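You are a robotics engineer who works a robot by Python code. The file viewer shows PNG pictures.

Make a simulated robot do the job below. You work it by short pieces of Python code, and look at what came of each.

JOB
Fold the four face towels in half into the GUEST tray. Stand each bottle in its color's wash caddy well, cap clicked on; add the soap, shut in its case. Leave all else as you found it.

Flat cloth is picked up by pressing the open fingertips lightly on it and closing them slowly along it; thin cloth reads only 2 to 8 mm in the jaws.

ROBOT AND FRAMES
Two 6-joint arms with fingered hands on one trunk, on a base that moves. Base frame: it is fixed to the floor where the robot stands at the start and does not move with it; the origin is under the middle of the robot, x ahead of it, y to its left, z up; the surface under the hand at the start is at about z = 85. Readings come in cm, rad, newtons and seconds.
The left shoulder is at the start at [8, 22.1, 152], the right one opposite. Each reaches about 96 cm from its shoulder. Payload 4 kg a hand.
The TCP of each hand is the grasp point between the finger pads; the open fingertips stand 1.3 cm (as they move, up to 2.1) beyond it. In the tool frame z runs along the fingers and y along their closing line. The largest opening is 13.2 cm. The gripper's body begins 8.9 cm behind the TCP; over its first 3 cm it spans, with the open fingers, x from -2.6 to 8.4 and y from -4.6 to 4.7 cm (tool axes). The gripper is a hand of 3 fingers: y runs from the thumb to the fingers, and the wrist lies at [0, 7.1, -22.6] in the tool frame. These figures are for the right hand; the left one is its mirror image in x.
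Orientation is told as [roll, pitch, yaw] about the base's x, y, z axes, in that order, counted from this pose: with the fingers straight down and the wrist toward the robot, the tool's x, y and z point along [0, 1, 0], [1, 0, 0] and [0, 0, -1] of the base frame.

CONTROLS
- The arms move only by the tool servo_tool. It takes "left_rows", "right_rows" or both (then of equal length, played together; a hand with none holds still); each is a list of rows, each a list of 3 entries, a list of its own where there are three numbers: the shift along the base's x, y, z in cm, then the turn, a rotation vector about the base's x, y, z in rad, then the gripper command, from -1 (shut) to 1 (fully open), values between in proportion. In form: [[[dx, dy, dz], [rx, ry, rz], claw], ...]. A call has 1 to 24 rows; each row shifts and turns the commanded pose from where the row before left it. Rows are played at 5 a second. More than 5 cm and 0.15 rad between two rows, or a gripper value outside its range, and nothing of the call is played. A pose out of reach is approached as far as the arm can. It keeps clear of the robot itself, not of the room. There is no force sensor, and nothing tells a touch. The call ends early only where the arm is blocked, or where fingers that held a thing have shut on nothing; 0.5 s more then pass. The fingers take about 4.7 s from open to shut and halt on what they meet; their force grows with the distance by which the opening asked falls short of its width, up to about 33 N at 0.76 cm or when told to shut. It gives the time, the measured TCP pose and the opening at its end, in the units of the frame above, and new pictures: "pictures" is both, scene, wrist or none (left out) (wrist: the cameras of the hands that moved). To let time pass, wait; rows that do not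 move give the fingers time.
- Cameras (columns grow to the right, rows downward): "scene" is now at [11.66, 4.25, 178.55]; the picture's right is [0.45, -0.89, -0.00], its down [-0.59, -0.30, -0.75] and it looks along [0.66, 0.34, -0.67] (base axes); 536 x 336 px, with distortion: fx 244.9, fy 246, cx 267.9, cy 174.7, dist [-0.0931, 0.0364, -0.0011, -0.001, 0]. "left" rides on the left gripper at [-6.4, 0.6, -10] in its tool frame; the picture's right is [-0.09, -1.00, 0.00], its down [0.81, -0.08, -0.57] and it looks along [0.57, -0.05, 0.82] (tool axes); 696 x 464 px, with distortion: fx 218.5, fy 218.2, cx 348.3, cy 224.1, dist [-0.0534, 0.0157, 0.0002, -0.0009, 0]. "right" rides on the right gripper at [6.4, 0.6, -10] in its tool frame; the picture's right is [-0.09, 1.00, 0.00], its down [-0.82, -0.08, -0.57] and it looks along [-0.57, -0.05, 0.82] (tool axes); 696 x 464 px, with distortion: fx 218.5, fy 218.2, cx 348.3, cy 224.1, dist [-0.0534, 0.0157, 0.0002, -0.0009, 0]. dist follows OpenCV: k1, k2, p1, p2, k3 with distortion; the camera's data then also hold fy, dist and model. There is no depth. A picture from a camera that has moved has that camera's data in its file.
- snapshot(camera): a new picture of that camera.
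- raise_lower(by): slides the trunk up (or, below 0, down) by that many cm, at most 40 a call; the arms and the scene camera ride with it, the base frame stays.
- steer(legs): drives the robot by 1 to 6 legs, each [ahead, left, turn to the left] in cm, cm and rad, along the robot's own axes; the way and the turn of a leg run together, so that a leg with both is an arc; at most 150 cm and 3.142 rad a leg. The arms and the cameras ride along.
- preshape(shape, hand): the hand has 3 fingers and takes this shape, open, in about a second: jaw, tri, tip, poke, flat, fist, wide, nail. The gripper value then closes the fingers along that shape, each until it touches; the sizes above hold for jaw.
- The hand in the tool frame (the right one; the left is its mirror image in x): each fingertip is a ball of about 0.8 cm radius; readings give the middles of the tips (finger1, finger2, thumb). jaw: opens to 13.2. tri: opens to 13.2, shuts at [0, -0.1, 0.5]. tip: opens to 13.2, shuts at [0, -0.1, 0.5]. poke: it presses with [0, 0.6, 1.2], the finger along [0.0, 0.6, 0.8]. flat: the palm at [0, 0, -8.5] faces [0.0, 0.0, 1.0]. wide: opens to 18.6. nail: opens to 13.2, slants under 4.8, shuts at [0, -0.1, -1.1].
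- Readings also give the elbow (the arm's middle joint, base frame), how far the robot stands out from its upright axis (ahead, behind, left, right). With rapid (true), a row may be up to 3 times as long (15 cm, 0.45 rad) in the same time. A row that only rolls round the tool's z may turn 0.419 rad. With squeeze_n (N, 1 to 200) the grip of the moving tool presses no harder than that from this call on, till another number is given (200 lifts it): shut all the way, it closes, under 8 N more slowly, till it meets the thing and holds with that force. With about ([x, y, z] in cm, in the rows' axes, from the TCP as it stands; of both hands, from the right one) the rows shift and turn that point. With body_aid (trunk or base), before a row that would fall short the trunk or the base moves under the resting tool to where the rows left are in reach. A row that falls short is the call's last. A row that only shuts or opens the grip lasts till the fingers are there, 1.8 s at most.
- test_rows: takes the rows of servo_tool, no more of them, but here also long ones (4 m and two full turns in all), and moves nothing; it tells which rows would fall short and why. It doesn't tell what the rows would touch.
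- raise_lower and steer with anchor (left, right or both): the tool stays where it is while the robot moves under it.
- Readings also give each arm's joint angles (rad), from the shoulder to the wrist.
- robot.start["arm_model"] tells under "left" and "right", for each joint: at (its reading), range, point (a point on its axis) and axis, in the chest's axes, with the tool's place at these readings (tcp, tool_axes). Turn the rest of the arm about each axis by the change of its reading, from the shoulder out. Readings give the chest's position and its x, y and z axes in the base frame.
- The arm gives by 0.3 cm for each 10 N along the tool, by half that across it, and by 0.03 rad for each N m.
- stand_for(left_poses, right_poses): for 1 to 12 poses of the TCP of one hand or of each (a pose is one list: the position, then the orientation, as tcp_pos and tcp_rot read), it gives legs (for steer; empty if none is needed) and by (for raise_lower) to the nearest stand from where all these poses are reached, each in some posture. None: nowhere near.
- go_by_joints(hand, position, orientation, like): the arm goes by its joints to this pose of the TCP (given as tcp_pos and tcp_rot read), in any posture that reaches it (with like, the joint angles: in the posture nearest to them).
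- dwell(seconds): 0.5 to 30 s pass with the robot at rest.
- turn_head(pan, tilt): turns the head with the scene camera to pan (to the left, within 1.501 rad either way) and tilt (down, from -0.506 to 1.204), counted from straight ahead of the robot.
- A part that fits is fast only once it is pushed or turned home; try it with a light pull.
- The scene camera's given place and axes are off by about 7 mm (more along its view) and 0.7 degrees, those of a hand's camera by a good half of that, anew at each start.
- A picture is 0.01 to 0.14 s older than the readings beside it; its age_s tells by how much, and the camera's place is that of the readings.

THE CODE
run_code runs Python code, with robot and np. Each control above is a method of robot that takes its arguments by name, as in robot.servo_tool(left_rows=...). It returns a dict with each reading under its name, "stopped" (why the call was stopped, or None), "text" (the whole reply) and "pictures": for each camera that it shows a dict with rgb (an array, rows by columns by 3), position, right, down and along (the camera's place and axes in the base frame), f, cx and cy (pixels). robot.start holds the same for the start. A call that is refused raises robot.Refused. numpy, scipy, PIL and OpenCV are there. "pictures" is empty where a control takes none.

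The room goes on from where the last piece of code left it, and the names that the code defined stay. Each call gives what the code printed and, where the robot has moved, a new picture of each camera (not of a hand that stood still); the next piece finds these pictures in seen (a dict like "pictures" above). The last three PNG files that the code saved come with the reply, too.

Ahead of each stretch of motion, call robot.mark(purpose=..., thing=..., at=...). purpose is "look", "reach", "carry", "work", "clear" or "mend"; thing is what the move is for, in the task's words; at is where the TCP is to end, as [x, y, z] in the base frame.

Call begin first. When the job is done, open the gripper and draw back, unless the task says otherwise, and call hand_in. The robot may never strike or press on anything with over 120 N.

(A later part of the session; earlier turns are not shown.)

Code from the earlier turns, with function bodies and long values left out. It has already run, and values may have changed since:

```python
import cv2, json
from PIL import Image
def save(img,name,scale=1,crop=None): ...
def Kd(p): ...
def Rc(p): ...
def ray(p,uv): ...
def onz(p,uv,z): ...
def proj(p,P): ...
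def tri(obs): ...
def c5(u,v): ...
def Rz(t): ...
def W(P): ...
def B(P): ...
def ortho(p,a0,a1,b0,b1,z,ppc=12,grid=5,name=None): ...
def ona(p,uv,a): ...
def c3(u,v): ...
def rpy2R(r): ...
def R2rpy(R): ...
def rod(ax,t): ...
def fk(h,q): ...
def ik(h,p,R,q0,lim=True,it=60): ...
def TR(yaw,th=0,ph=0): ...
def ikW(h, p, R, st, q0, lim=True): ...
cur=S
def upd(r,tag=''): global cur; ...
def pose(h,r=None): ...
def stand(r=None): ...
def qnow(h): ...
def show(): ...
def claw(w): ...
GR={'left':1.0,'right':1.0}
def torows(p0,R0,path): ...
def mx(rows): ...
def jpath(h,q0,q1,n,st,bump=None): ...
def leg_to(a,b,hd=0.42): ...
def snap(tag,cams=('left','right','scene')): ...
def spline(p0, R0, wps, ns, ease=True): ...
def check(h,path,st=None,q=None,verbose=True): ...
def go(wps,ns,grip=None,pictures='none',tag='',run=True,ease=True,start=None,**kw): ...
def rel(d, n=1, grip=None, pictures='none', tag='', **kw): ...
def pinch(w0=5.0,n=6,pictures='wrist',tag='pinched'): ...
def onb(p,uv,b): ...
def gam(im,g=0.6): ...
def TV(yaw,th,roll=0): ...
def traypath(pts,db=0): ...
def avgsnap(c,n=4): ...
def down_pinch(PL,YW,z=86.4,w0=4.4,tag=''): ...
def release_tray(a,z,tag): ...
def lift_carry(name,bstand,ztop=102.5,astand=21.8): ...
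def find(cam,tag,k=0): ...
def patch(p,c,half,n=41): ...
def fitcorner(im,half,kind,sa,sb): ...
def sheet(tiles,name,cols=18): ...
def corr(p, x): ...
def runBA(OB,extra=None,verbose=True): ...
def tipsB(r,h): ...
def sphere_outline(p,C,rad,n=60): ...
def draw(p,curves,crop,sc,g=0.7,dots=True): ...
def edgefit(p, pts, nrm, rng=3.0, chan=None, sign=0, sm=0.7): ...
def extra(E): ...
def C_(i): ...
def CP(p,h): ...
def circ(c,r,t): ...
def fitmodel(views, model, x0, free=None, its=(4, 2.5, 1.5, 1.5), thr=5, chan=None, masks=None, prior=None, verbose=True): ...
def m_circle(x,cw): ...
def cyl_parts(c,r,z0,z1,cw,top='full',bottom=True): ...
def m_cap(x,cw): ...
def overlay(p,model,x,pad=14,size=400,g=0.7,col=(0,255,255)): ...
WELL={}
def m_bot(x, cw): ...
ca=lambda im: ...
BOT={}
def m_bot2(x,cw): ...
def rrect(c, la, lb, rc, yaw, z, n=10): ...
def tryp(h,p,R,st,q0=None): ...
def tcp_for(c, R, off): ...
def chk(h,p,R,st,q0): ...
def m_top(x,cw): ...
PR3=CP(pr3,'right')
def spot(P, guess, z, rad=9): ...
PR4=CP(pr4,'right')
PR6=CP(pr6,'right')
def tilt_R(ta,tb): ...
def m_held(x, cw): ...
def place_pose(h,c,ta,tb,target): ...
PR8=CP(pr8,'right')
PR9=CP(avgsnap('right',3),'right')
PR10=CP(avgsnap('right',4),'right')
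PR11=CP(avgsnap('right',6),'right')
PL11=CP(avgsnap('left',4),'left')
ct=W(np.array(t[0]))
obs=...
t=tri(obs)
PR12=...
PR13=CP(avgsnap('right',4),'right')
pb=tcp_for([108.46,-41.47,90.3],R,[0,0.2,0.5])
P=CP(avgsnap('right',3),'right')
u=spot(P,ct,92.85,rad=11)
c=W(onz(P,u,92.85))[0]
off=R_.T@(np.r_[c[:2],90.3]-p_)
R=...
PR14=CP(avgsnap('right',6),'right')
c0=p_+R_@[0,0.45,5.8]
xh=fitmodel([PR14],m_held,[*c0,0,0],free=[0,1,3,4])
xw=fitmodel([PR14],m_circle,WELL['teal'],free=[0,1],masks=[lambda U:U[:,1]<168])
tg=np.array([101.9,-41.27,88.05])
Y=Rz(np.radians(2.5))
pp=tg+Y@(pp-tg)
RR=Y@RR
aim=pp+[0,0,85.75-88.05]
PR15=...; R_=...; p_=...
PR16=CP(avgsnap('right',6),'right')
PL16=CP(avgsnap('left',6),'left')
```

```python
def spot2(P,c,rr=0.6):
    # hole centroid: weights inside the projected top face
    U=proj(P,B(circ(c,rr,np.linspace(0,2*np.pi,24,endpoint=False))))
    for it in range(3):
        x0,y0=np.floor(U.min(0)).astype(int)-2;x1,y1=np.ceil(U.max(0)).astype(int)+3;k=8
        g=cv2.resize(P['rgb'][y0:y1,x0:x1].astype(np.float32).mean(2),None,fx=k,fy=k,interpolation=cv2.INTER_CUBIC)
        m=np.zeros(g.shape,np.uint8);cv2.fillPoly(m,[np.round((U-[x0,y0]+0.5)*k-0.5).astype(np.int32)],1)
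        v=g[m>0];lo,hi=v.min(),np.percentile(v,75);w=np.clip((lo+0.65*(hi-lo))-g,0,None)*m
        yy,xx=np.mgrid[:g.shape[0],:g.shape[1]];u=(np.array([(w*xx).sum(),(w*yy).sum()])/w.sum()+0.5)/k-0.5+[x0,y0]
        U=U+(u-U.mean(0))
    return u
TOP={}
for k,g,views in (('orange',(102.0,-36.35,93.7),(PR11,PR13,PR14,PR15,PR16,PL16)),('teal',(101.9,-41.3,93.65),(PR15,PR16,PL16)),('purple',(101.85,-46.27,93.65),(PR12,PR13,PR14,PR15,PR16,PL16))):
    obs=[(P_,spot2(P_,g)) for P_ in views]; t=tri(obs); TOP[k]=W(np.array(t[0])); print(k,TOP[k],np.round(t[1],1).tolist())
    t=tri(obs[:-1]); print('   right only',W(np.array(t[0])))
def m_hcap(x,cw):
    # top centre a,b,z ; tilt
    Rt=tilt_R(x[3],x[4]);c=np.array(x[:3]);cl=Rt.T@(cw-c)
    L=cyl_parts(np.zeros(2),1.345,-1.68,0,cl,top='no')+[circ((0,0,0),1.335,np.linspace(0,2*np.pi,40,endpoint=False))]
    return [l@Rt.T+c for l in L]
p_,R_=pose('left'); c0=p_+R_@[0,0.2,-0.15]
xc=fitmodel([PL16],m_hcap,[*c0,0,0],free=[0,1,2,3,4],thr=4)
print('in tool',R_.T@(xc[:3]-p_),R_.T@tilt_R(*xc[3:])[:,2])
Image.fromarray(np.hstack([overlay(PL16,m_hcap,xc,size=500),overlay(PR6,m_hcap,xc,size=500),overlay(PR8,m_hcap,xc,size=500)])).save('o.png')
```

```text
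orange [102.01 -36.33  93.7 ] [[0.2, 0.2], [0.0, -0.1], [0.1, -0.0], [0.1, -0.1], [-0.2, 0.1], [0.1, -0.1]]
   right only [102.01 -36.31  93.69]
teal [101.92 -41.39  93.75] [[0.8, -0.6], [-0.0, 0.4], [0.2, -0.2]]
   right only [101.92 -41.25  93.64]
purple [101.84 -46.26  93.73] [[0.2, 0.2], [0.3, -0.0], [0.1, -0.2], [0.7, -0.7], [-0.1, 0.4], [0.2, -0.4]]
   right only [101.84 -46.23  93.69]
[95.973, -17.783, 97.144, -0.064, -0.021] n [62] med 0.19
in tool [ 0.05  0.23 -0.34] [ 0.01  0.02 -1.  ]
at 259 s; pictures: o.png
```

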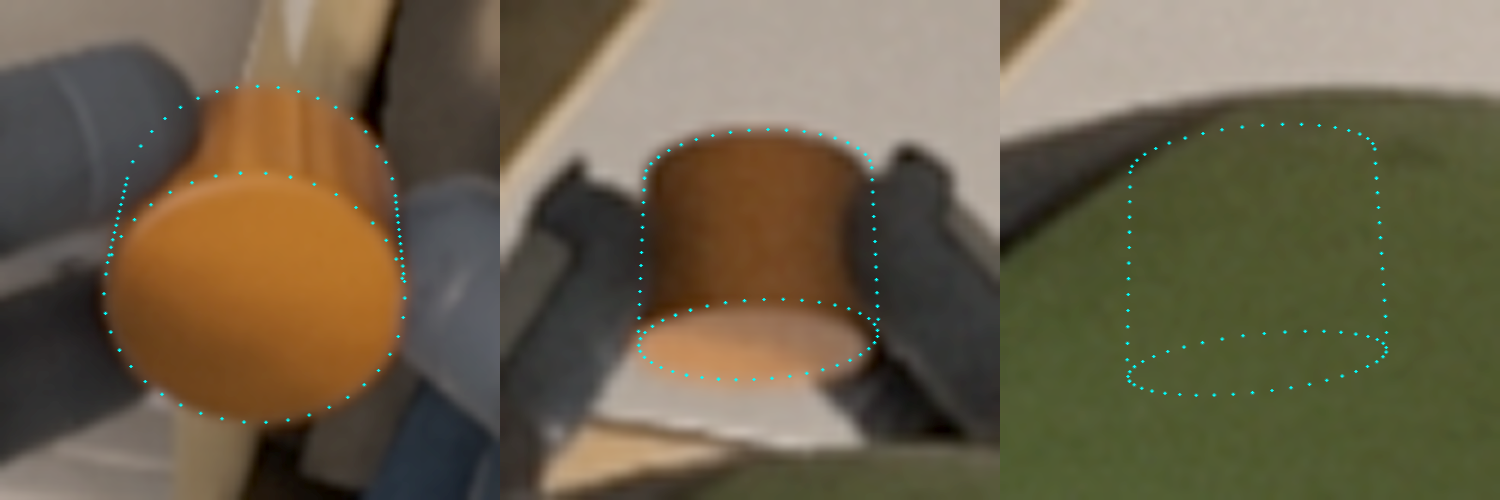

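```python
xc2=fitmodel([PL16,PR6],m_hcap,xc,free=[0,1,2,3,4],thr=4)
p_,R_=pose('left'); ct_=R_.T@(xc2[:3]-p_); ua=R_.T@tilt_R(*xc2[3:])[:,2]; print(ct_,ua)
def cap_pose(yaw,ct_,ua,top):
    R=TV(yaw,0); u=R@ua; R=tilt_R(u[0]/u[2],u[1]/u[2]).T@R
    return np.array(top,float)-R@ct_,R
pc,Rc=cap_pose(-3,ct_,ua,[102.01,-36.32,96.2]); print(pc,Rc[:,2])
robot.mark(purpose='carry',thing='orange cap',at=B(pc-[0,0,2.0]).tolist())
r=go({'left':[((99.8,-28.5,96.9),TV(2,0)),(pc,Rc)]},[4,5],pictures='both',tag='orange cap over')
show()
PL17=CP(avgsnap('left',6),'left'); PR17=CP(avgsnap('right',6),'right')
p_,R_=pose('left')
xc=fitmodel([PL17],m_hcap,[*(p_+R_@ct_),0,0],free=[0,1,2,3,4],thr=4)
def m_noz(x,cw): return cyl_parts(x[:2],1.46,88.2,x[2]-1.6,cw,top='no',bottom=False)
save(gam(PL17['rgb'],0.7),'l.png',5,(270,120,430,300))
save(gam(PR17['rgb'],0.7),'r.png',8,(280,300,380,410))
```

```text
[95.973, -17.757, 97.191, -0.053, -0.021] n [61, 65] med 0.23
[ 0.02  0.22 -0.39] [ 0.01  0.01 -1.  ]
[102.23 -36.31  95.81] [-0.01 -0.01 -1.  ]
left ik err 0.01 margins [1.55 1.04 0.93 2.68 0.33 0.03] shelf-wrist 7.5 forearm-counter 12.0 max dq 0.11
t 261.5 stand [ 23.35 -34.91  -0.03 118.29]
left [102.22 -36.35  95.79] z [-0.01 -0.01 -1.  ] y [-1.    0.05  0.01] w 1.97 q [-0.31  1.11  0.98 -0.18 -1.42 -2.88] tips [[-1.14, 1.61, 0.32], [1.19, 1.61, 0.58], [0.0, -1.68, 0.36]]
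right [100.5  -62.13  95.99] z [-0.01  0.   -1.  ] y [-0.99 -0.16  0.  ] w 3.95 q [ 0.07  0.99  1.24  0.17 -1.55  2.94] tips [[1.19, 2.83, 0.49], [-1.22, 2.8, 0.47], [0.03, -2.97, 0.4]]
Traceback (most recent call last):
  File "code102", line 11, in <module>
    PL17=CP(avgsnap('left',6),'left'); PR17=CP(avgsnap('right',6),'right')
  File "code71", line 10, in CP
    def CP(p,h): return corr(p,E[h])
                        ~~~~^^^^^^^^
  File "code69", line 6, in corr
    R=Rc(p);q=dict(p);q['position']=np.array(p['position'])+R.T@x[:3]
TypeError: 'numpy.ndarray' object is not callable
at 262 s; pictures: scene, left
```

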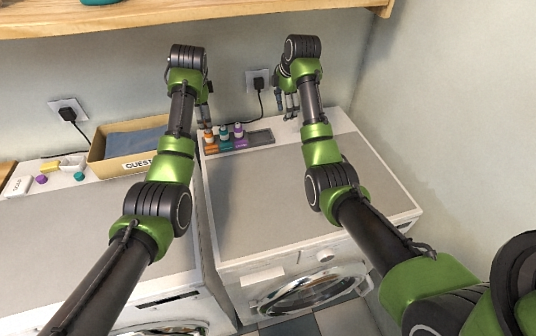

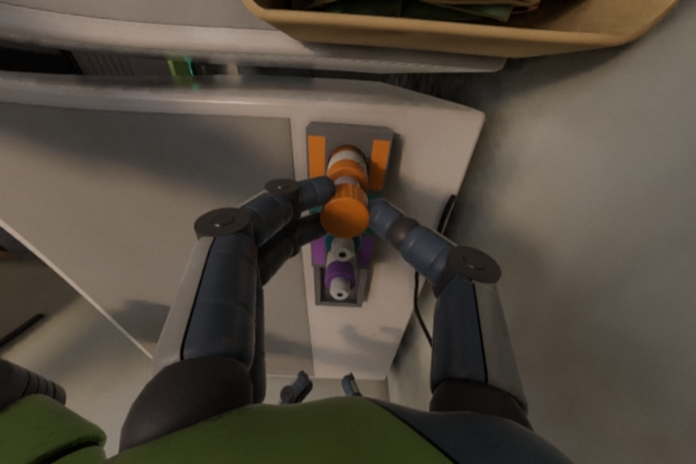

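```python
import linecache
L=linecache.cache['code2'][2]; i=[n for n,l in enumerate(L) if l.startswith('def Rc')][0]; src=L[i]
for l in L[i+1:]:
    if l.startswith(' '): src+=l
    else: break
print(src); exec(src)
PL17=CP(avgsnap('left',6),'left'); PR17=CP(avgsnap('right',6),'right')
p_,R_=pose('left')
xc=fitmodel([PL17],m_hcap,[*(p_+R_@ct_),0,0],free=[0,1,2,3,4],thr=4)
xc=fitmodel([PL17,PR17],m_hcap,xc,free=[0,1,2,3,4],thr=4)
for k in ('teal','purple'): print(k,W(onz(PL17,spot2(PL17,TOP[k]),93.7)))
print('orange',W(onz(PR17,spot2(PR17,TOP['orange']),93.7)))
def bot_lines(c,z):
    return [circ((*c,z),0.69,np.linspace(0,2*np.pi,24)),circ((*c,z-1.5),1.46,np.linspace(0,2*np.pi,36)),circ((*c,z-1.5),0.92,np.linspace(0,2*np.pi,24))]
def view(P,lines,crop,s,g=0.7): return draw(P,[(proj(P,B(np.vstack(l))),c) for l,c in lines],np.array(crop),s,g)
a=view(PL17,[(m_hcap(xc,W(PL17['position'])),(0,255,255)),(bot_lines(TOP['orange'][:2],93.7),(255,0,255))],(295,135,395,255),8)
b=view(PR17,[(m_hcap(xc,W(PR17['position'])),(0,255,255)),(bot_lines(TOP['orange'][:2],93.7),(255,0,255))],(300,335,350,395),16)
Image.fromarray(np.hstack([a,b])).save('o.png')
```

```text
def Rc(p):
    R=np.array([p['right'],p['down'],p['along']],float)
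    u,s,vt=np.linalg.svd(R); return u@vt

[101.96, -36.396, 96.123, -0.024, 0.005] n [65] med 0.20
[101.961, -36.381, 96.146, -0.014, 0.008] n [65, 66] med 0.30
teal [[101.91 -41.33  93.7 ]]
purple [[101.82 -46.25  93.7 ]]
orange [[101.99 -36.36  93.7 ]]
at 262 s; pictures: o.png
```

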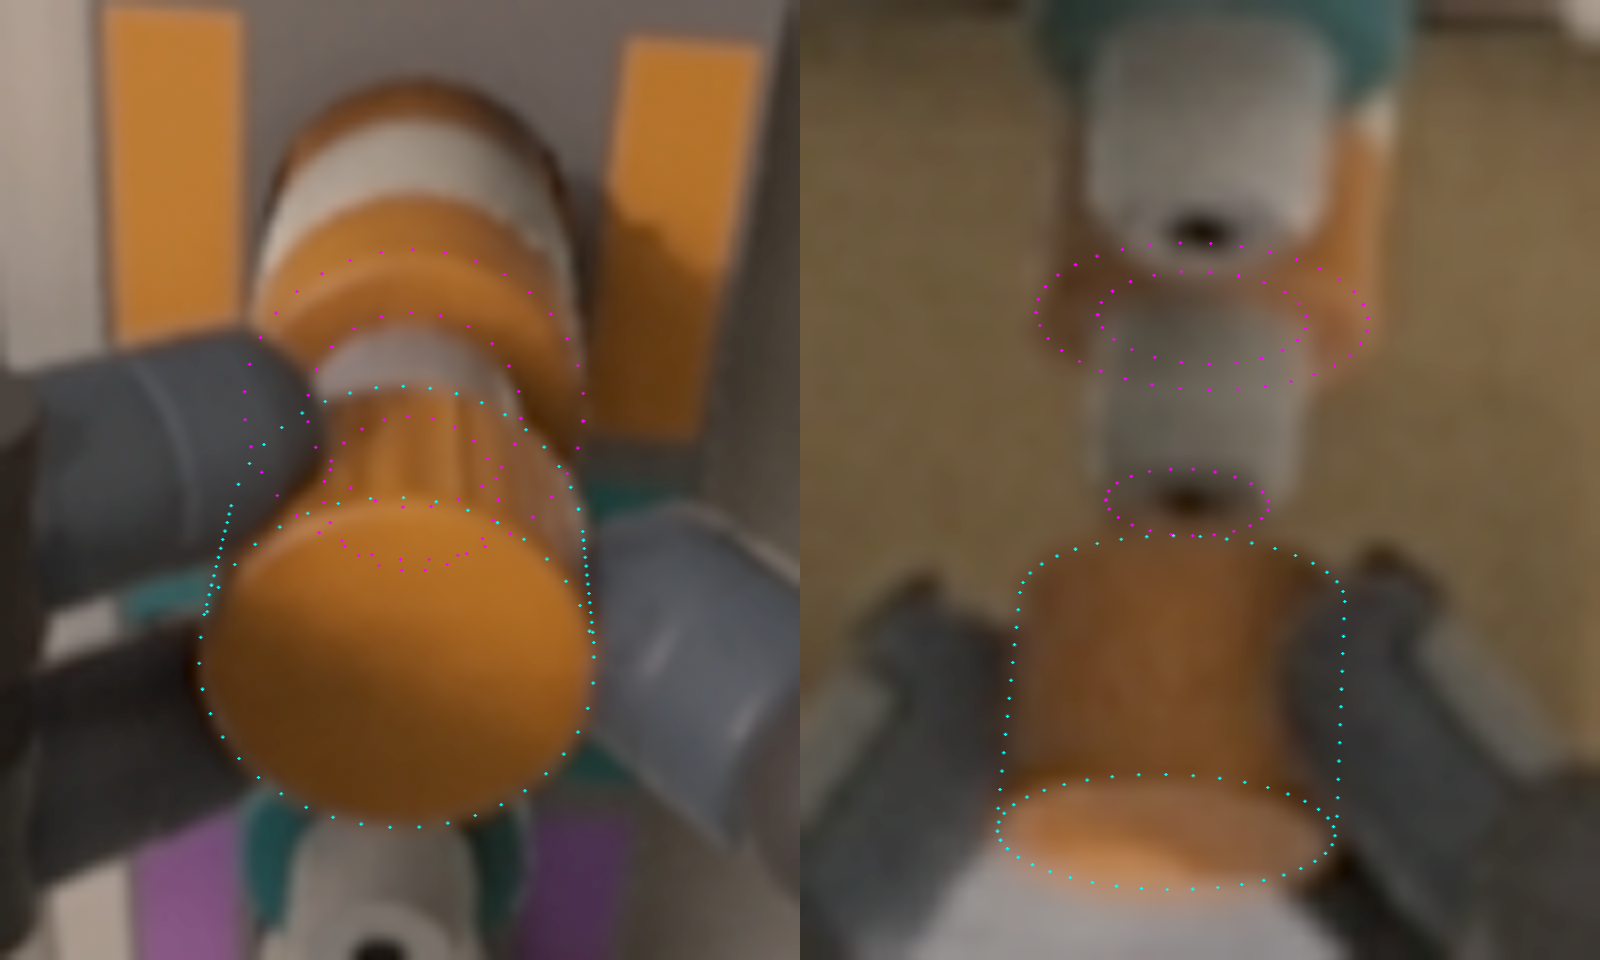

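```python
robot.mark(purpose='work',thing='orange cap',at=B([102.24,-36.31,93.7]).tolist())
z0=pose('left')[0][2]; cmd=z0
def step(h,rows_dz,dxy=(0,0),g=None,**kw):
    global cmd
    n=len(rows_dz); g=GR[h] if g is None else g; GR[h]=g
    rows=[[B([dxy[0]*(i==0),dxy[1]*(i==0),dz]).tolist(),[0,0,0],g] for i,dz in enumerate(rows_dz)]
    r=upd(robot.servo_tool(**{h+'_rows':rows},pictures='none',**kw)); cmd+=sum(rows_dz); p,R=pose(h)
    print('cmd %.2f'%cmd,'tcp',p,'lag %.2f'%(p[2]-cmd),'z',R[:,2].round(3),'w',cur[h+'_gripper_width'],cur[h+'_fingertips']); return r
def capnow(x0=None):
    global PLx,PRx
    PLx=CP(avgsnap('left',5),'left'); PRx=CP(avgsnap('right',5),'right'); p_,R_=pose('left')
    x=fitmodel([PLx],m_hcap,[*(p_+R_@ct_),0,0] if x0 is None else x0,free=[0,1,2,3,4],thr=4)
    return x
step('left',[-0.5,-0.7,-0.55,-0.35],dxy=(0.02,0.05))
xc=capnow()
a=view(PLx,[(m_hcap(xc,W(PLx['position'])),(0,255,255))],(295,135,395,255),8)
b=cv2.resize(gam(PRx['rgb'],0.7)[330:390,300:350],None,fx=16,fy=16,interpolation=cv2.INTER_CUBIC)
Image.fromarray(np.hstack([a,b])).save('o.png')
```

```text
cmd 93.69 tcp [102.26 -36.32  93.88] lag 0.19 z [-0.01 -0.01 -1.  ] w 1.99 [[-1.14, 1.61, 0.32], [1.19, 1.61, 0.58], [0.0, -1.68, 0.36]]
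[102.017, -36.364, 94.266, -0.024, 0.013] n [63] med 0.21
at 263 s; pictures: scene, left, o.png
```

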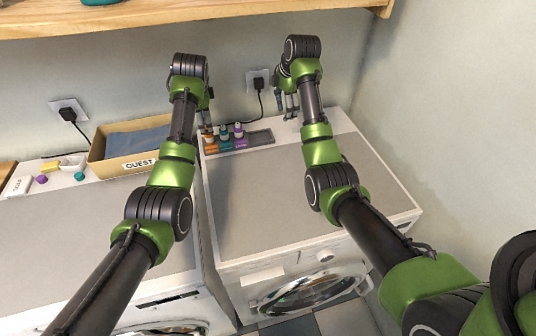

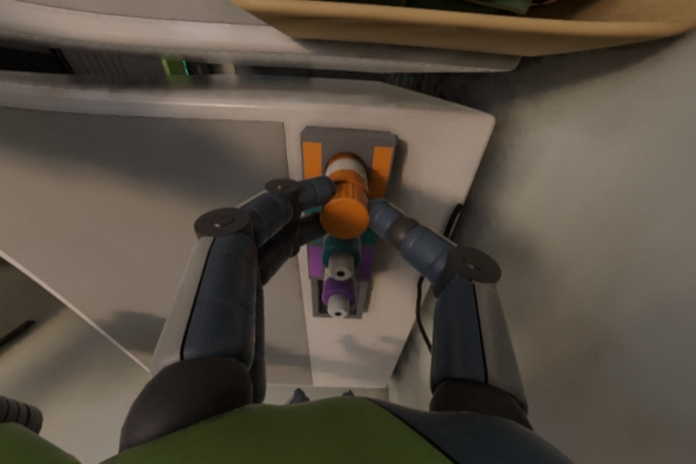

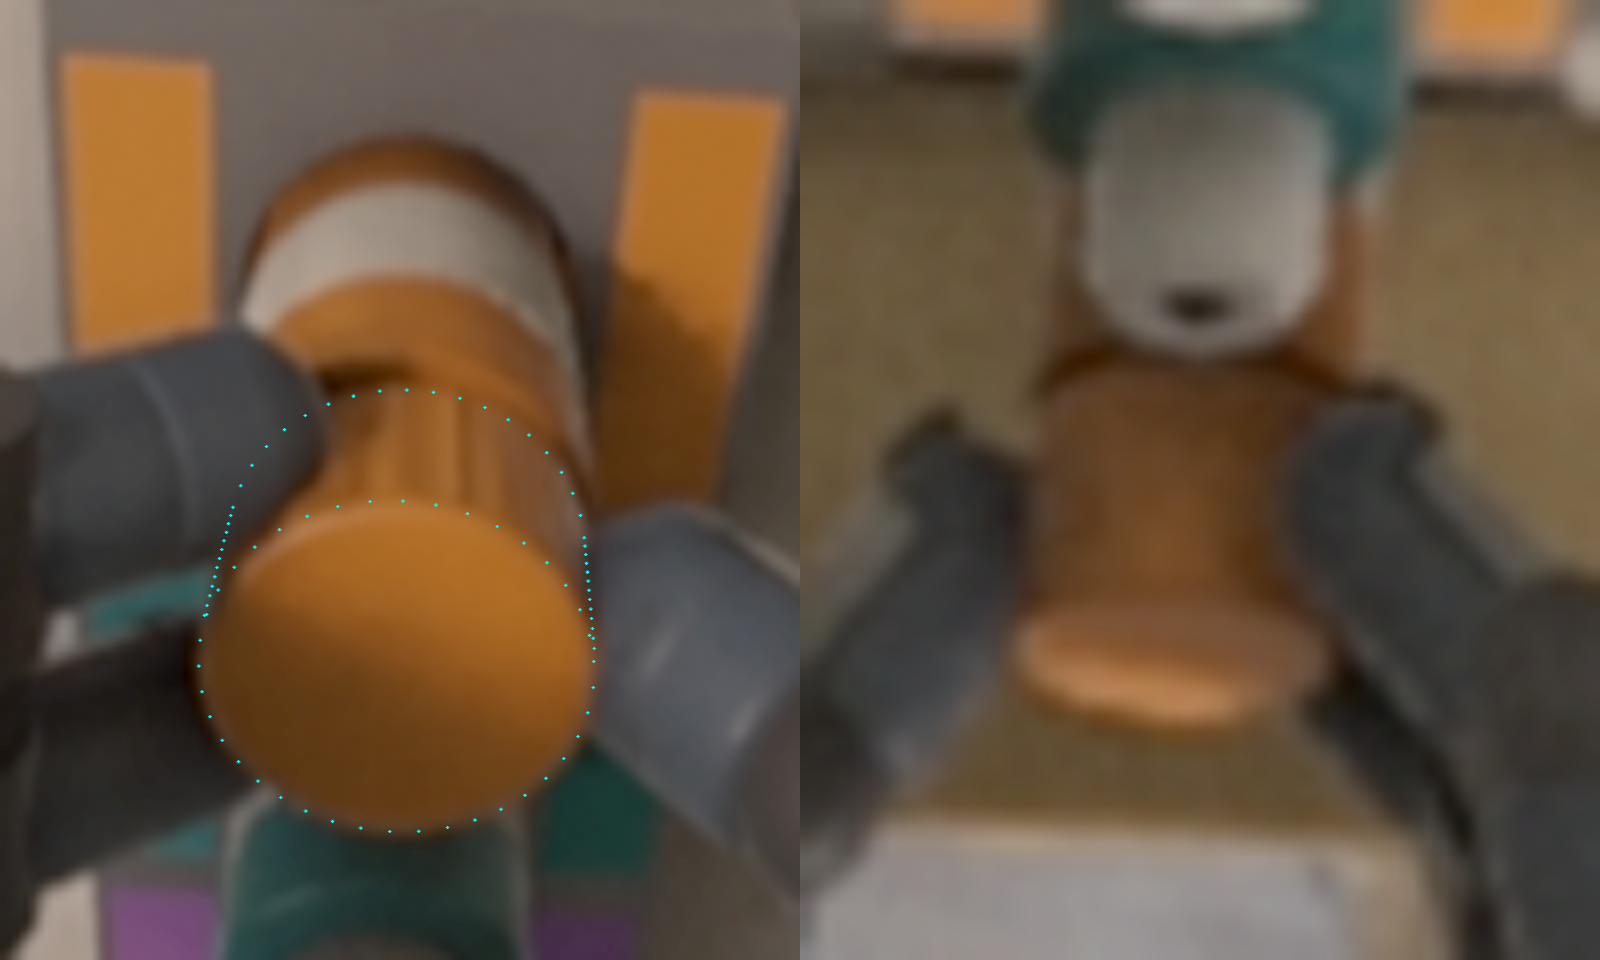

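```python
step('left',[-0.3,-0.3])
xc=capnow()
a=view(PLx,[(m_hcap(xc,W(PLx['position'])),(0,255,255))],(295,135,395,255),8)
b=cv2.resize(gam(PRx['rgb'],0.7)[330:390,300:350],None,fx=16,fy=16,interpolation=cv2.INTER_CUBIC)
Image.fromarray(np.hstack([a,b])).save('o.png')
```

```text
cmd 93.09 tcp [102.28 -36.33  93.79] lag 0.70 z [-0.01 -0.01 -1.  ] w 1.99 [[-1.14, 1.61, 0.32], [1.19, 1.61, 0.58], [0.0, -1.68, 0.36]]
[102.03, -36.364, 94.245, -0.027, 0.018] n [66] med 0.20
at 264 s; pictures: scene, o.png
```

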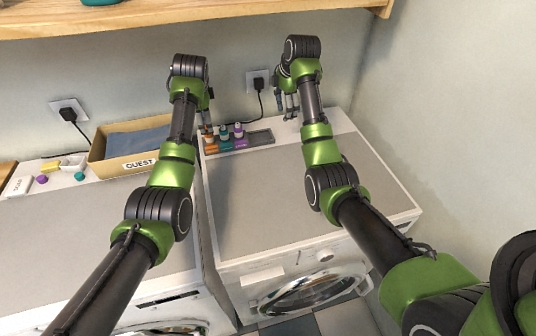

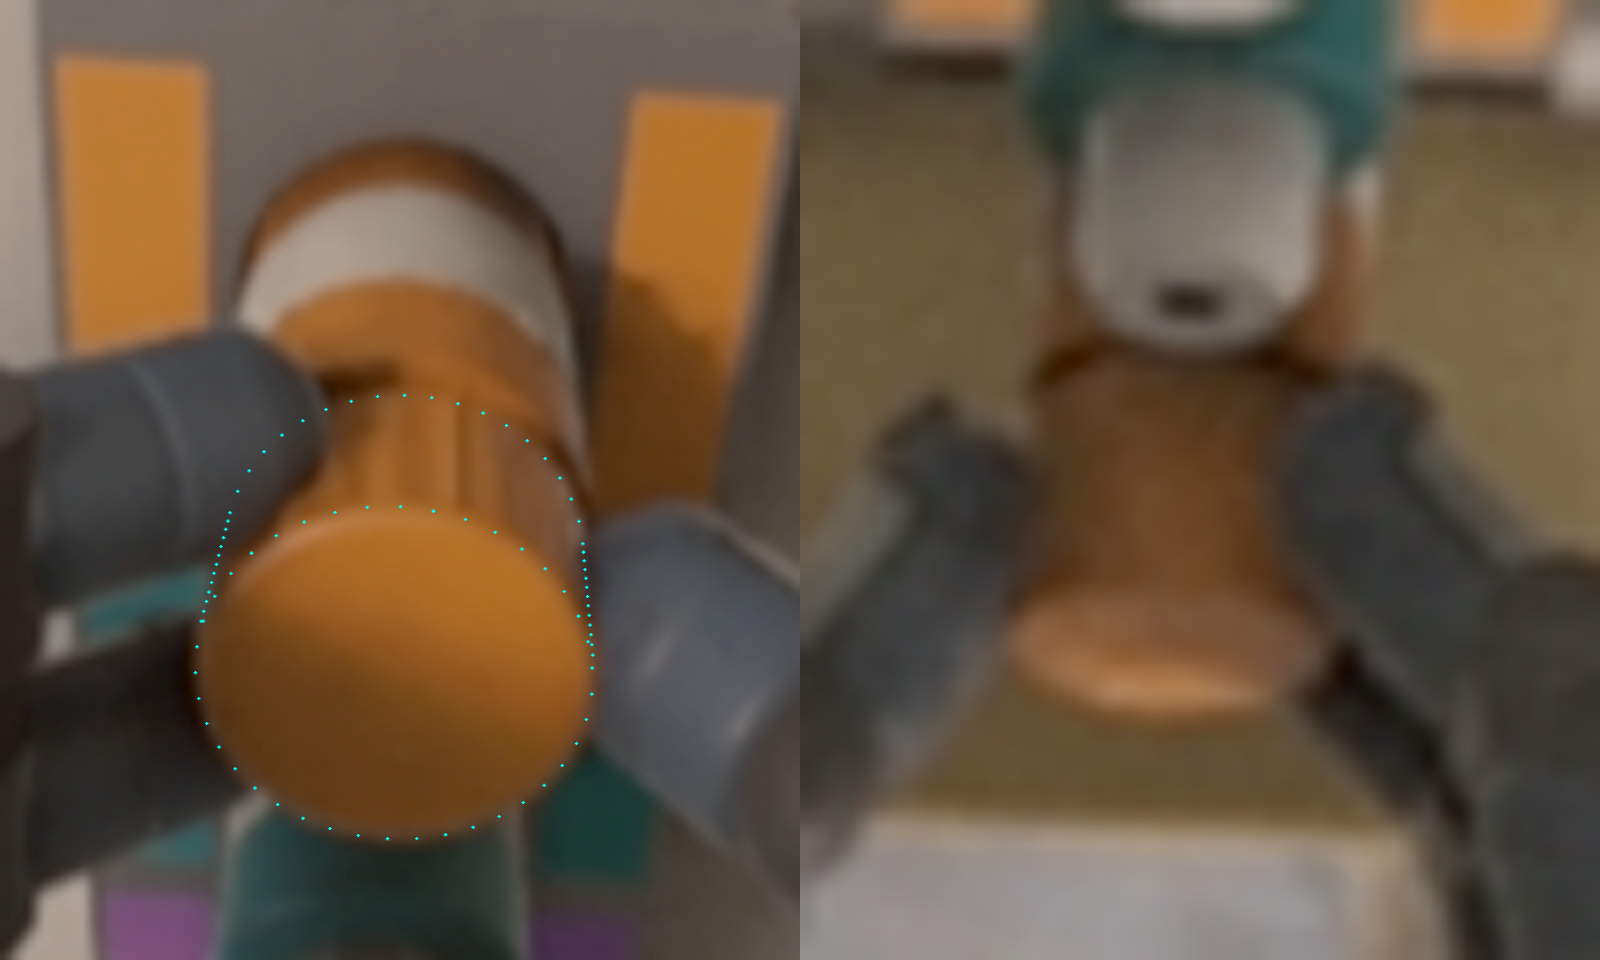

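```python
step('left',[-0.2,-0.25],squeeze_n=26)
xc=capnow()
a=view(PLx,[(m_hcap(xc,W(PLx['position'])),(0,255,255))],(295,135,395,255),8)
b=cv2.resize(gam(PRx['rgb'],0.7)[330:390,300:350],None,fx=16,fy=16,interpolation=cv2.INTER_CUBIC)
Image.fromarray(np.hstack([a,b])).save('o.png')
```

```text
cmd 92.64 tcp [102.28 -36.33  93.7 ] lag 1.06 z [-0.   -0.01 -1.  ] w 2.08 [[-1.22, 1.4, 0.4], [1.17, 1.67, 0.41], [-0.02, -1.64, 0.27]]
[102.02, -36.371, 94.238, -0.022, 0.018] n [65] med 0.20
at 264 s; pictures: scene, o.png
```

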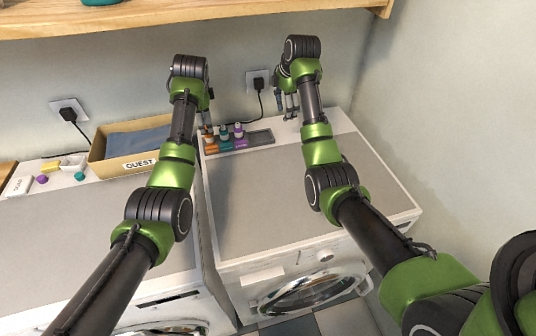

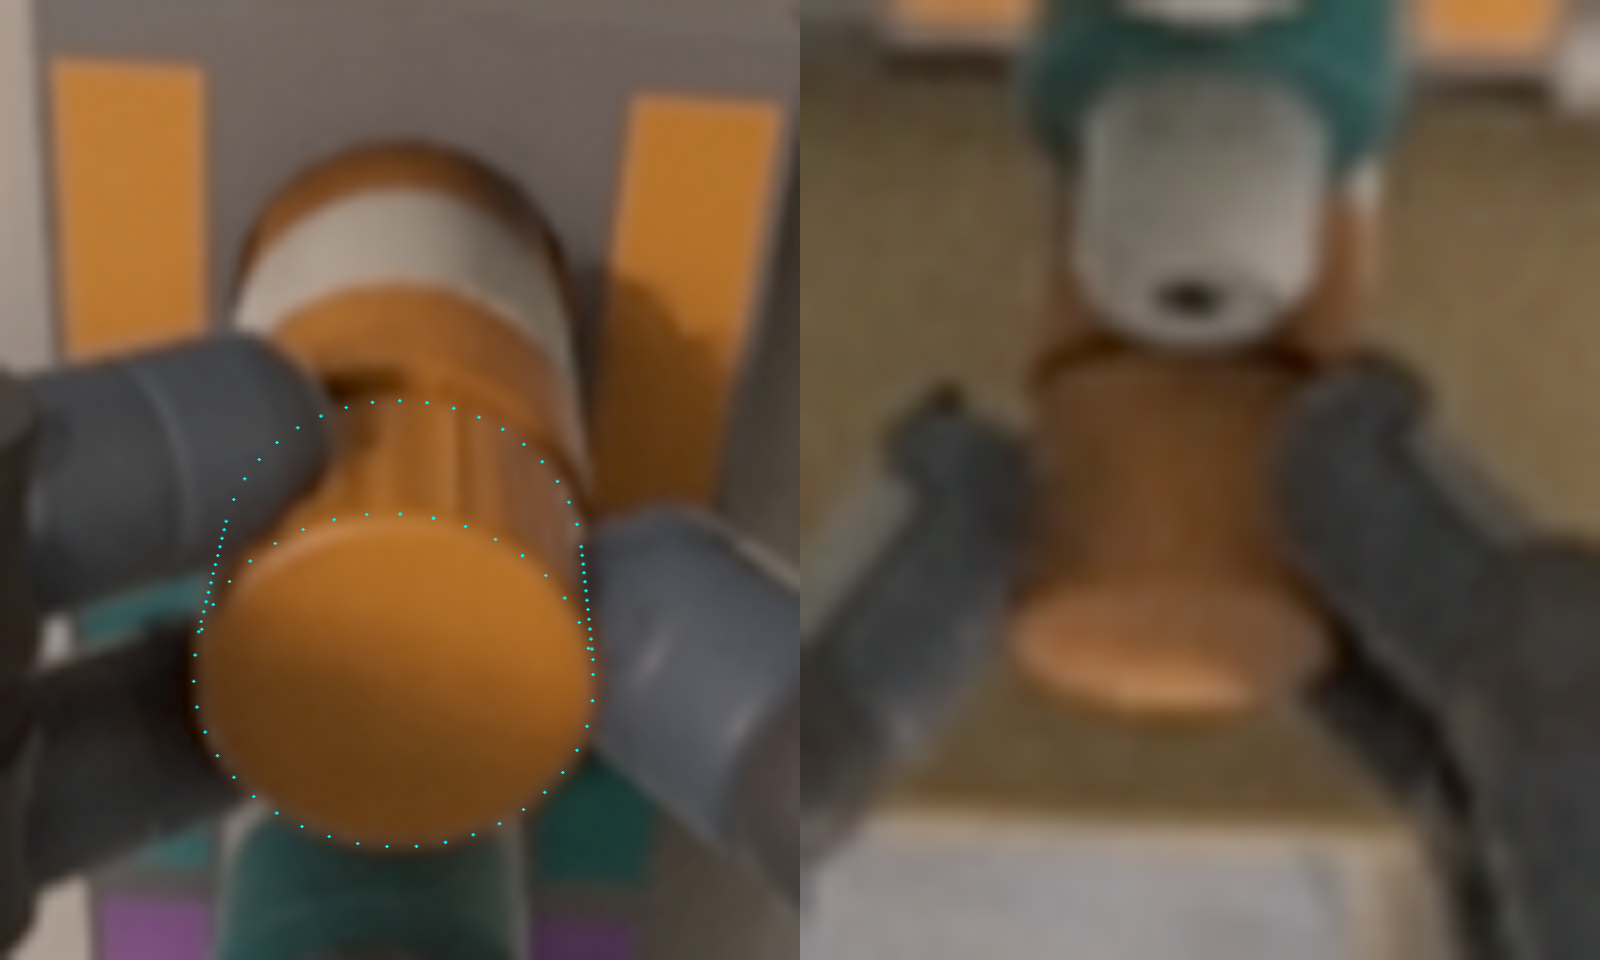

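```python
def m_arc(x,cw):
    v=cw[:2]-x[:2];ph=np.arctan2(v[1],v[0]);return [circ(x[:3],x[3],ph+np.linspace(-1.35,1.35,30))]
ims=[]
for P_,c,z0_ in ((PR4,(101.85,-73.63),85),(PR3,(101.83,-73.62),85),(PR13,(108.45,-41.47),85),(PR10,(104.41,-70.14),85)):
    x=fitmodel([P_],m_arc,[*c,91.55,0.92],free=[2,3],its=(2,1.5,1.5)); ims.append(overlay(P_,m_arc,x,pad=20))
ims2=[]
for P_,c,z0_ in ((PR4,(101.85,-73.63),85),(PR3,(101.83,-73.62),85),(PR13,(108.45,-41.47),85),(PR10,(104.41,-70.14),85)):
    x=fitmodel([P_],m_arc,[*c,91.45,1.44],free=[2,3],its=(2,1.5,1.5),thr=3); ims2.append(overlay(P_,m_arc,x,pad=16))
Image.fromarray(np.vstack([np.hstack(ims),np.hstack(ims2)])).save('o.png')
sn=avgsnap('scene',8); save(sn['rgb'],'s.png',14,(195,118,255,158))
PRy=CP(avgsnap('right',12),'right'); save(gam(PRy['rgb'],0.55),'r.png',16,(300,305,355,380))
```

```text
[101.85, -73.63, 91.563, 0.901] n [30] med 0.11
[101.83, -73.62, 91.601, 0.917] n [30] med 0.09
[108.45, -41.47, 91.653, 0.933] n [30] med 0.09
[104.41, -70.14, 91.608, 0.919] n [30] med 0.10
[101.85, -73.63, 91.788, 1.573] n [25] med 0.39
[101.83, -73.62, 91.428, 1.483] n [29] med 0.22
[108.45, -41.47, 91.461, 1.507] n [24] med 0.24
[104.41, -70.14, 91.447, 1.485] n [28] med 0.20
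at 264 s; pictures: o.png, s.png, r.png
```

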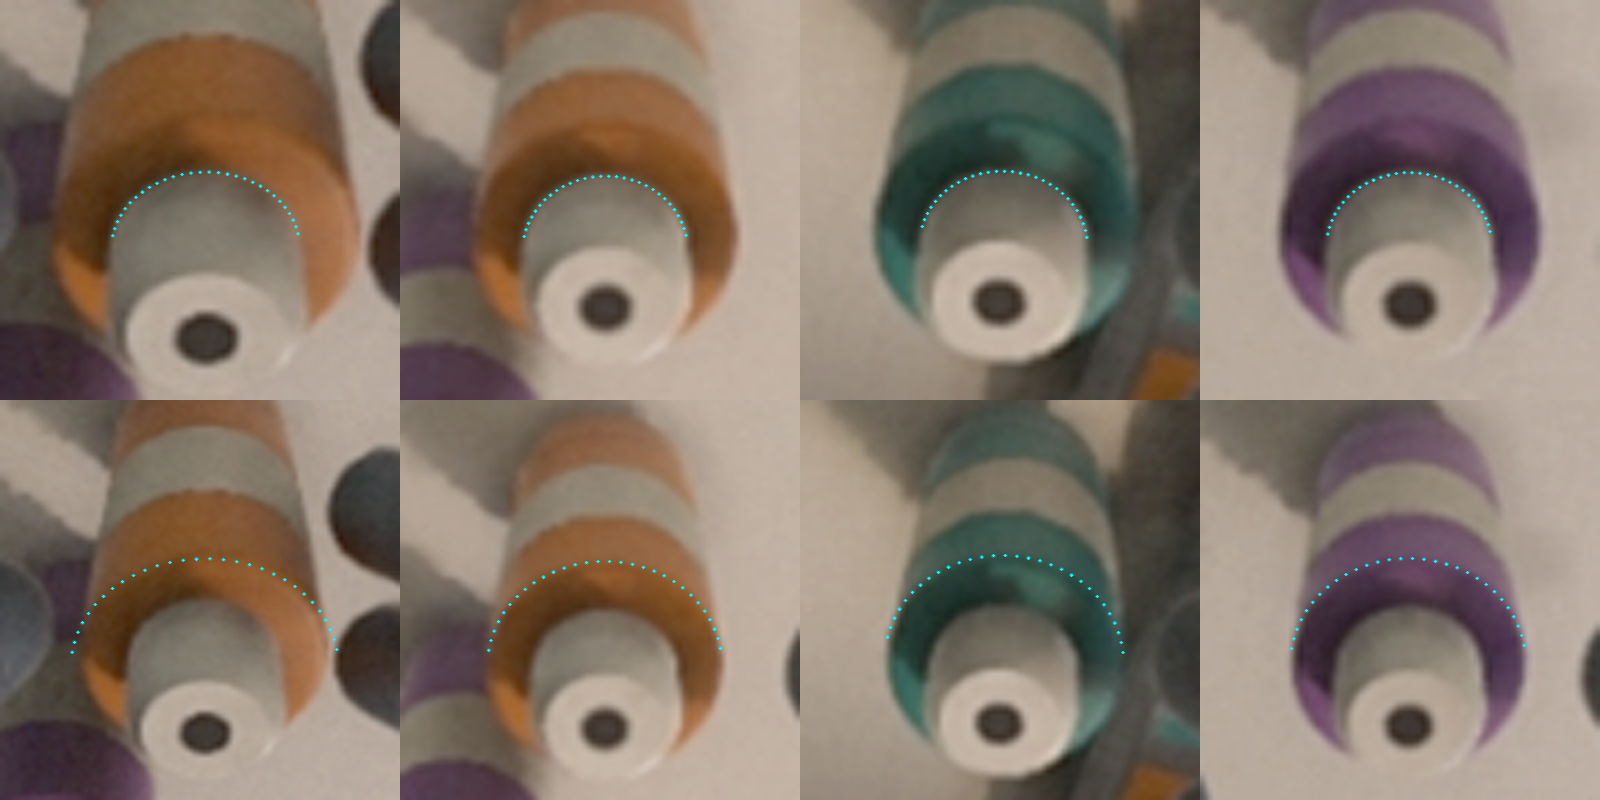

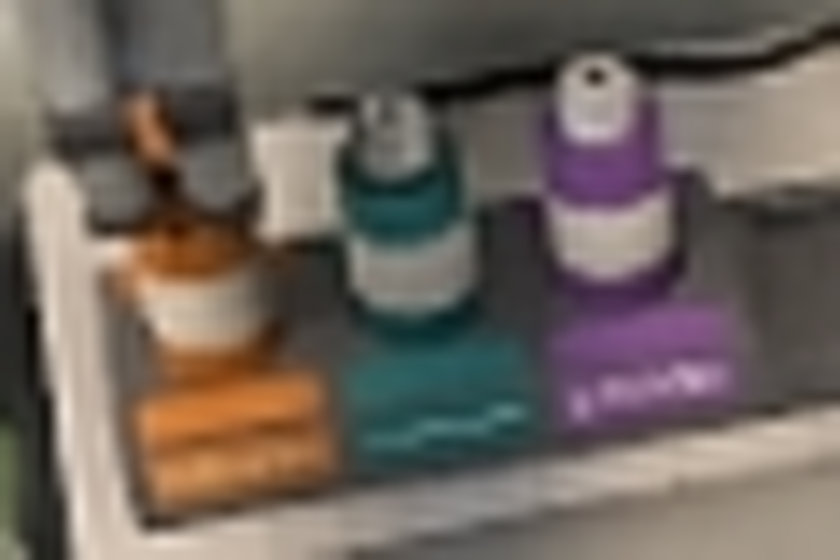

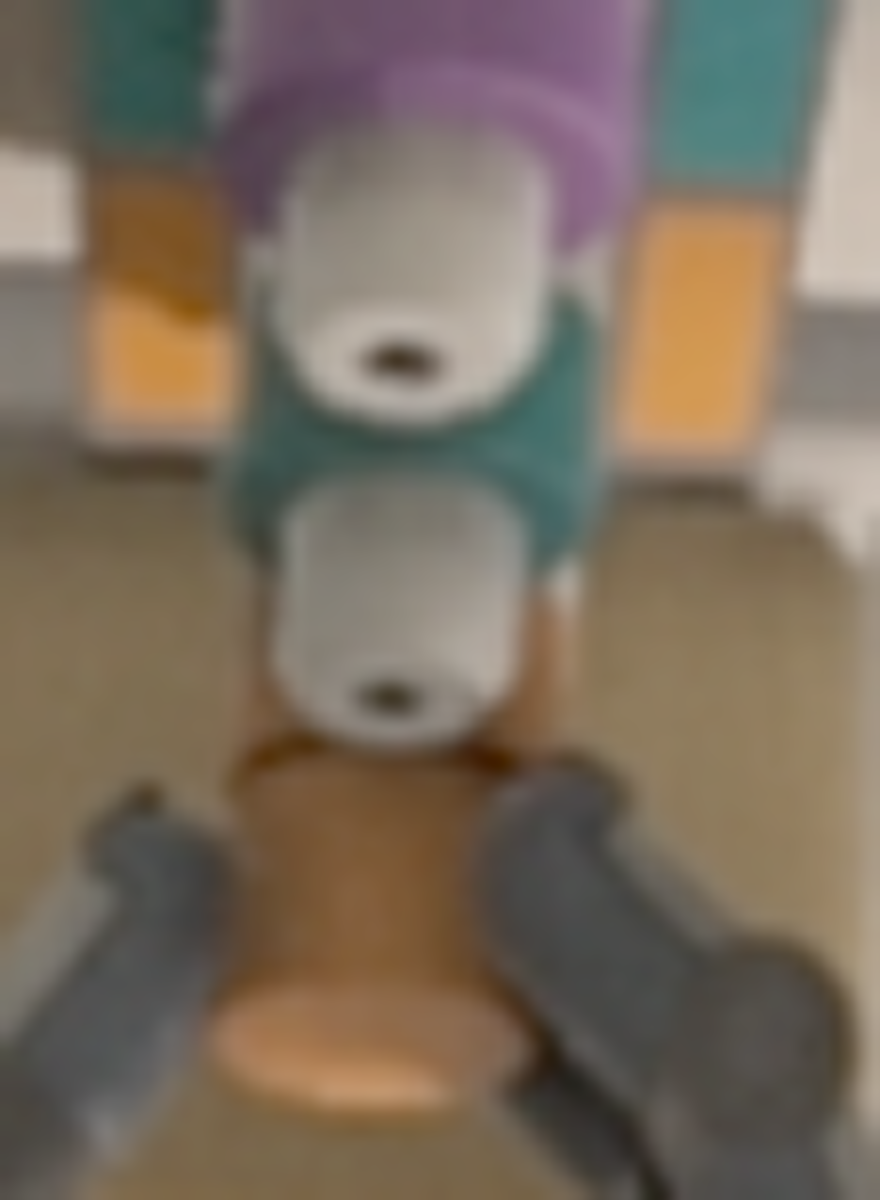

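```python
step('left',[-0.22,-0.22])
xc=capnow(); top_pressed=xc[2]; PLa,PRa=PLx,PRx
lag=pose('left')[0][2]-cmd
up=93.88+0.6-cmd
step('left',[up*0.4,up*0.35,up*0.25])
xc=capnow()
a=[cv2.resize(gam(P_['rgb'],0.7)[135:255,295:395],None,fx=5,fy=5,interpolation=cv2.INTER_CUBIC) for P_ in (PLa,PLx)]
b=[cv2.resize(gam(P_['rgb'],0.7)[330:390,300:350],None,fx=10,fy=10,interpolation=cv2.INTER_CUBIC) for P_ in (PRa,PRx)]
Image.fromarray(np.vstack([np.hstack(a),np.hstack(b)])).save('o.png')
```

```text
cmd 92.20 tcp [102.29 -36.33  93.64] lag 1.44 z [ 0.   -0.01 -1.  ] w 2.12 [[-1.22, 1.4, 0.4], [1.17, 1.67, 0.41], [-0.02, -1.64, 0.27]]
[102.034, -36.395, 94.211, -0.034, 0.023] n [63] med 0.21
cmd 94.48 tcp [102.25 -36.37  94.51] lag 0.03 z [-0.01 -0.01 -1.  ] w 2.08 [[-1.18, 1.64, 0.43], [1.19, 1.82, 0.42], [-0.02, -1.64, 0.27]]
[101.894, -36.405, 94.943, -0.058, 0.006] n [60] med 0.16
at 266 s; pictures: scene, left, o.png
```

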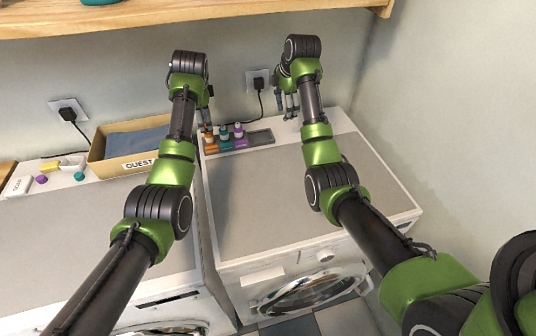

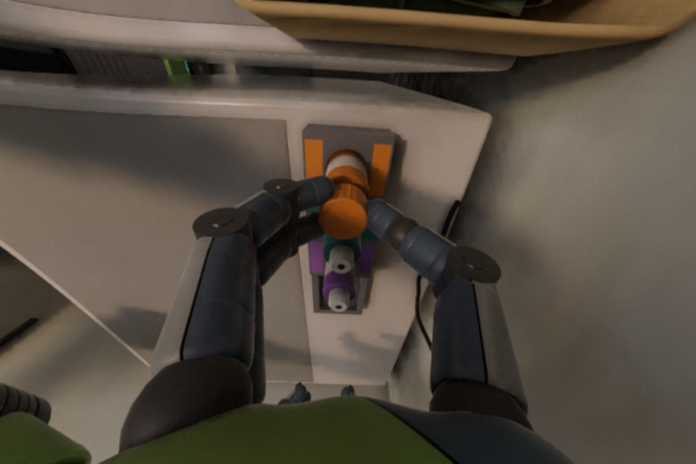

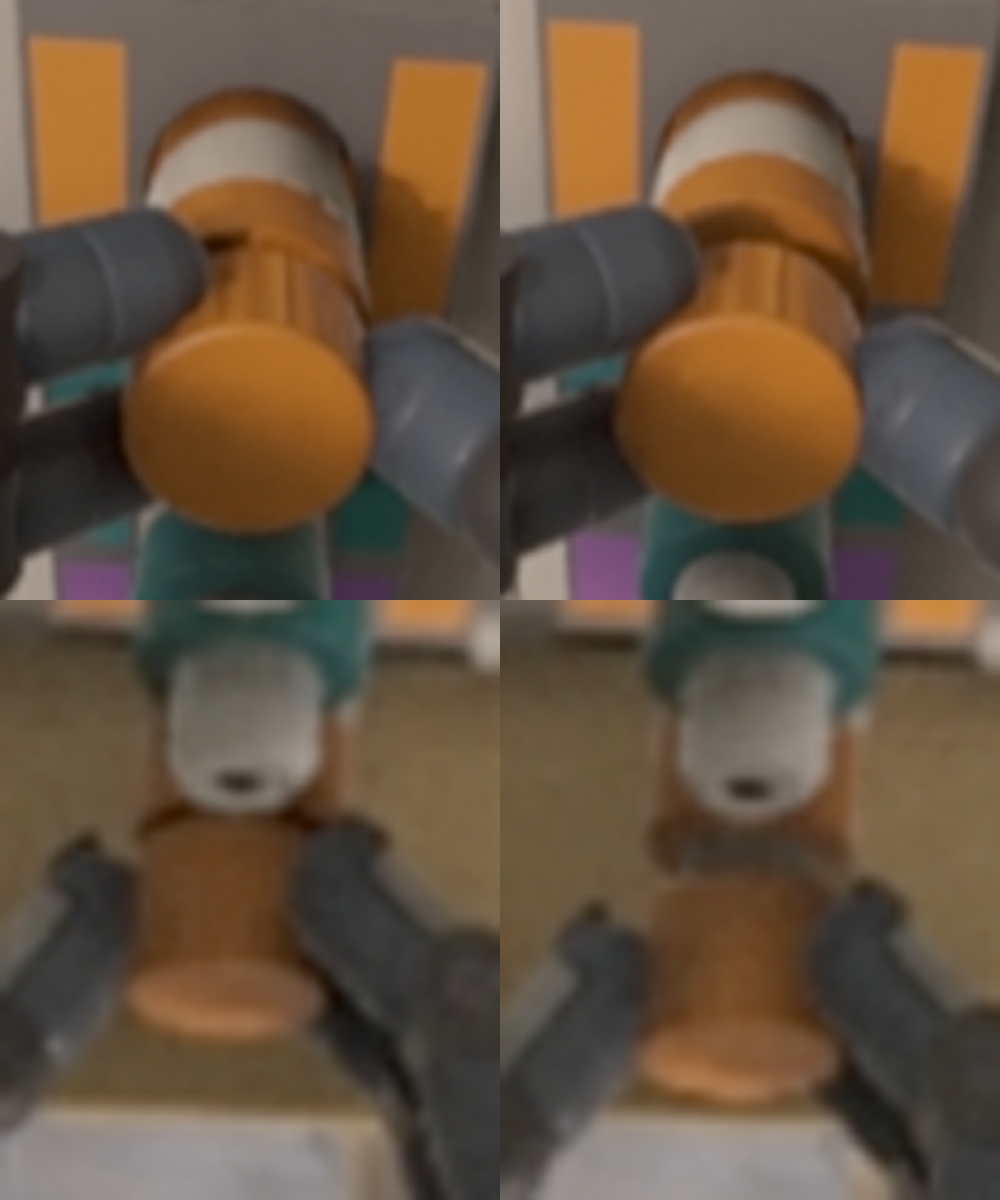

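```python
robot.mark(purpose='mend',thing='orange cap',at=B([102.3,-36.33,96.0]).tolist())
xc2=fitmodel([PLx,PRx],m_hcap,xc,free=[0,1,2,3,4],thr=4)
p_,R_=pose('left'); ct_=R_.T@(xc2[:3]-p_); ua=R_.T@tilt_R(*xc2[3:])[:,2]; print(ct_,ua)
pc,Rcap=cap_pose(-3,ct_,ua,[102.0,-36.34,96.45]); print(pc,Rcap[:,2])
r=go({'left':[(p_+[0.03,0,0.8],R_),(pc,Rcap)]},[1,2],tag='orange cap lifted clear')
xc=capnow(); xc2=fitmodel([PLx,PRx],m_hcap,xc,free=[0,1,2,3,4],thr=4)
print('orange top',W(onz(PRx,spot2(PRx,TOP['orange']),93.7)))
def m_inwell(x,cw):
    # top a,b,z, tilt: label band edges and sides
    Rt=tilt_R(x[3],x[4]);c=np.array(x[:3]);cl=Rt.T@(cw-c);v=cl[:2];ph=np.arctan2(v[1],v[0])
    L=cyl_parts(np.zeros(2),1.465,-5.6,-1.5,cl,top='no',bottom=False)+[circ((0,0,-1.25),0.92,ph+np.linspace(-1.3,1.3,24))]
    return [l@Rt.T+c for l in L]
xb=fitmodel([PLx],m_inwell,[102.0,-36.34,93.7,0,0],free=[0,1,3],thr=4)
a=view(PLx,[(m_hcap(xc2,W(PLx['position'])),(0,255,255)),(m_inwell(xb,W(PLx['position'])),(255,0,255))],(295,135,395,255),8)
b=view(PRx,[(m_hcap(xc2,W(PRx['position'])),(0,255,255)),(bot_lines(TOP['orange'][:2],93.7)[:1],(255,0,255))],(300,340,350,400),16)
Image.fromarray(np.hstack([a,b])).save('o.png')
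```

```text
[101.893, -36.399, 94.949, -0.05, 0.007] n [61, 61] med 0.25
[ 0.05  0.36 -0.44] [ 0.01  0.06 -1.  ]
[102.34 -36.31  95.99] [-0.06 -0.   -1.  ]
left ik err 0.00 margins [1.55 0.99 0.83 2.68 0.59 0.13] shelf-wrist 8.0 forearm-counter 20.3 max dq 0.05
[101.997, -36.364, 96.432, -0.018, 0.002] n [61] med 0.20
[101.998, -36.331, 96.485, -0.009, 0.005] n [60, 61] med 0.36
orange top [[101.98 -36.4   93.7 ]]
[101.989, -36.386, 93.7, -0.017, 0.0] n [41] med 0.11
at 267 s; pictures: scene, left, o.png
```

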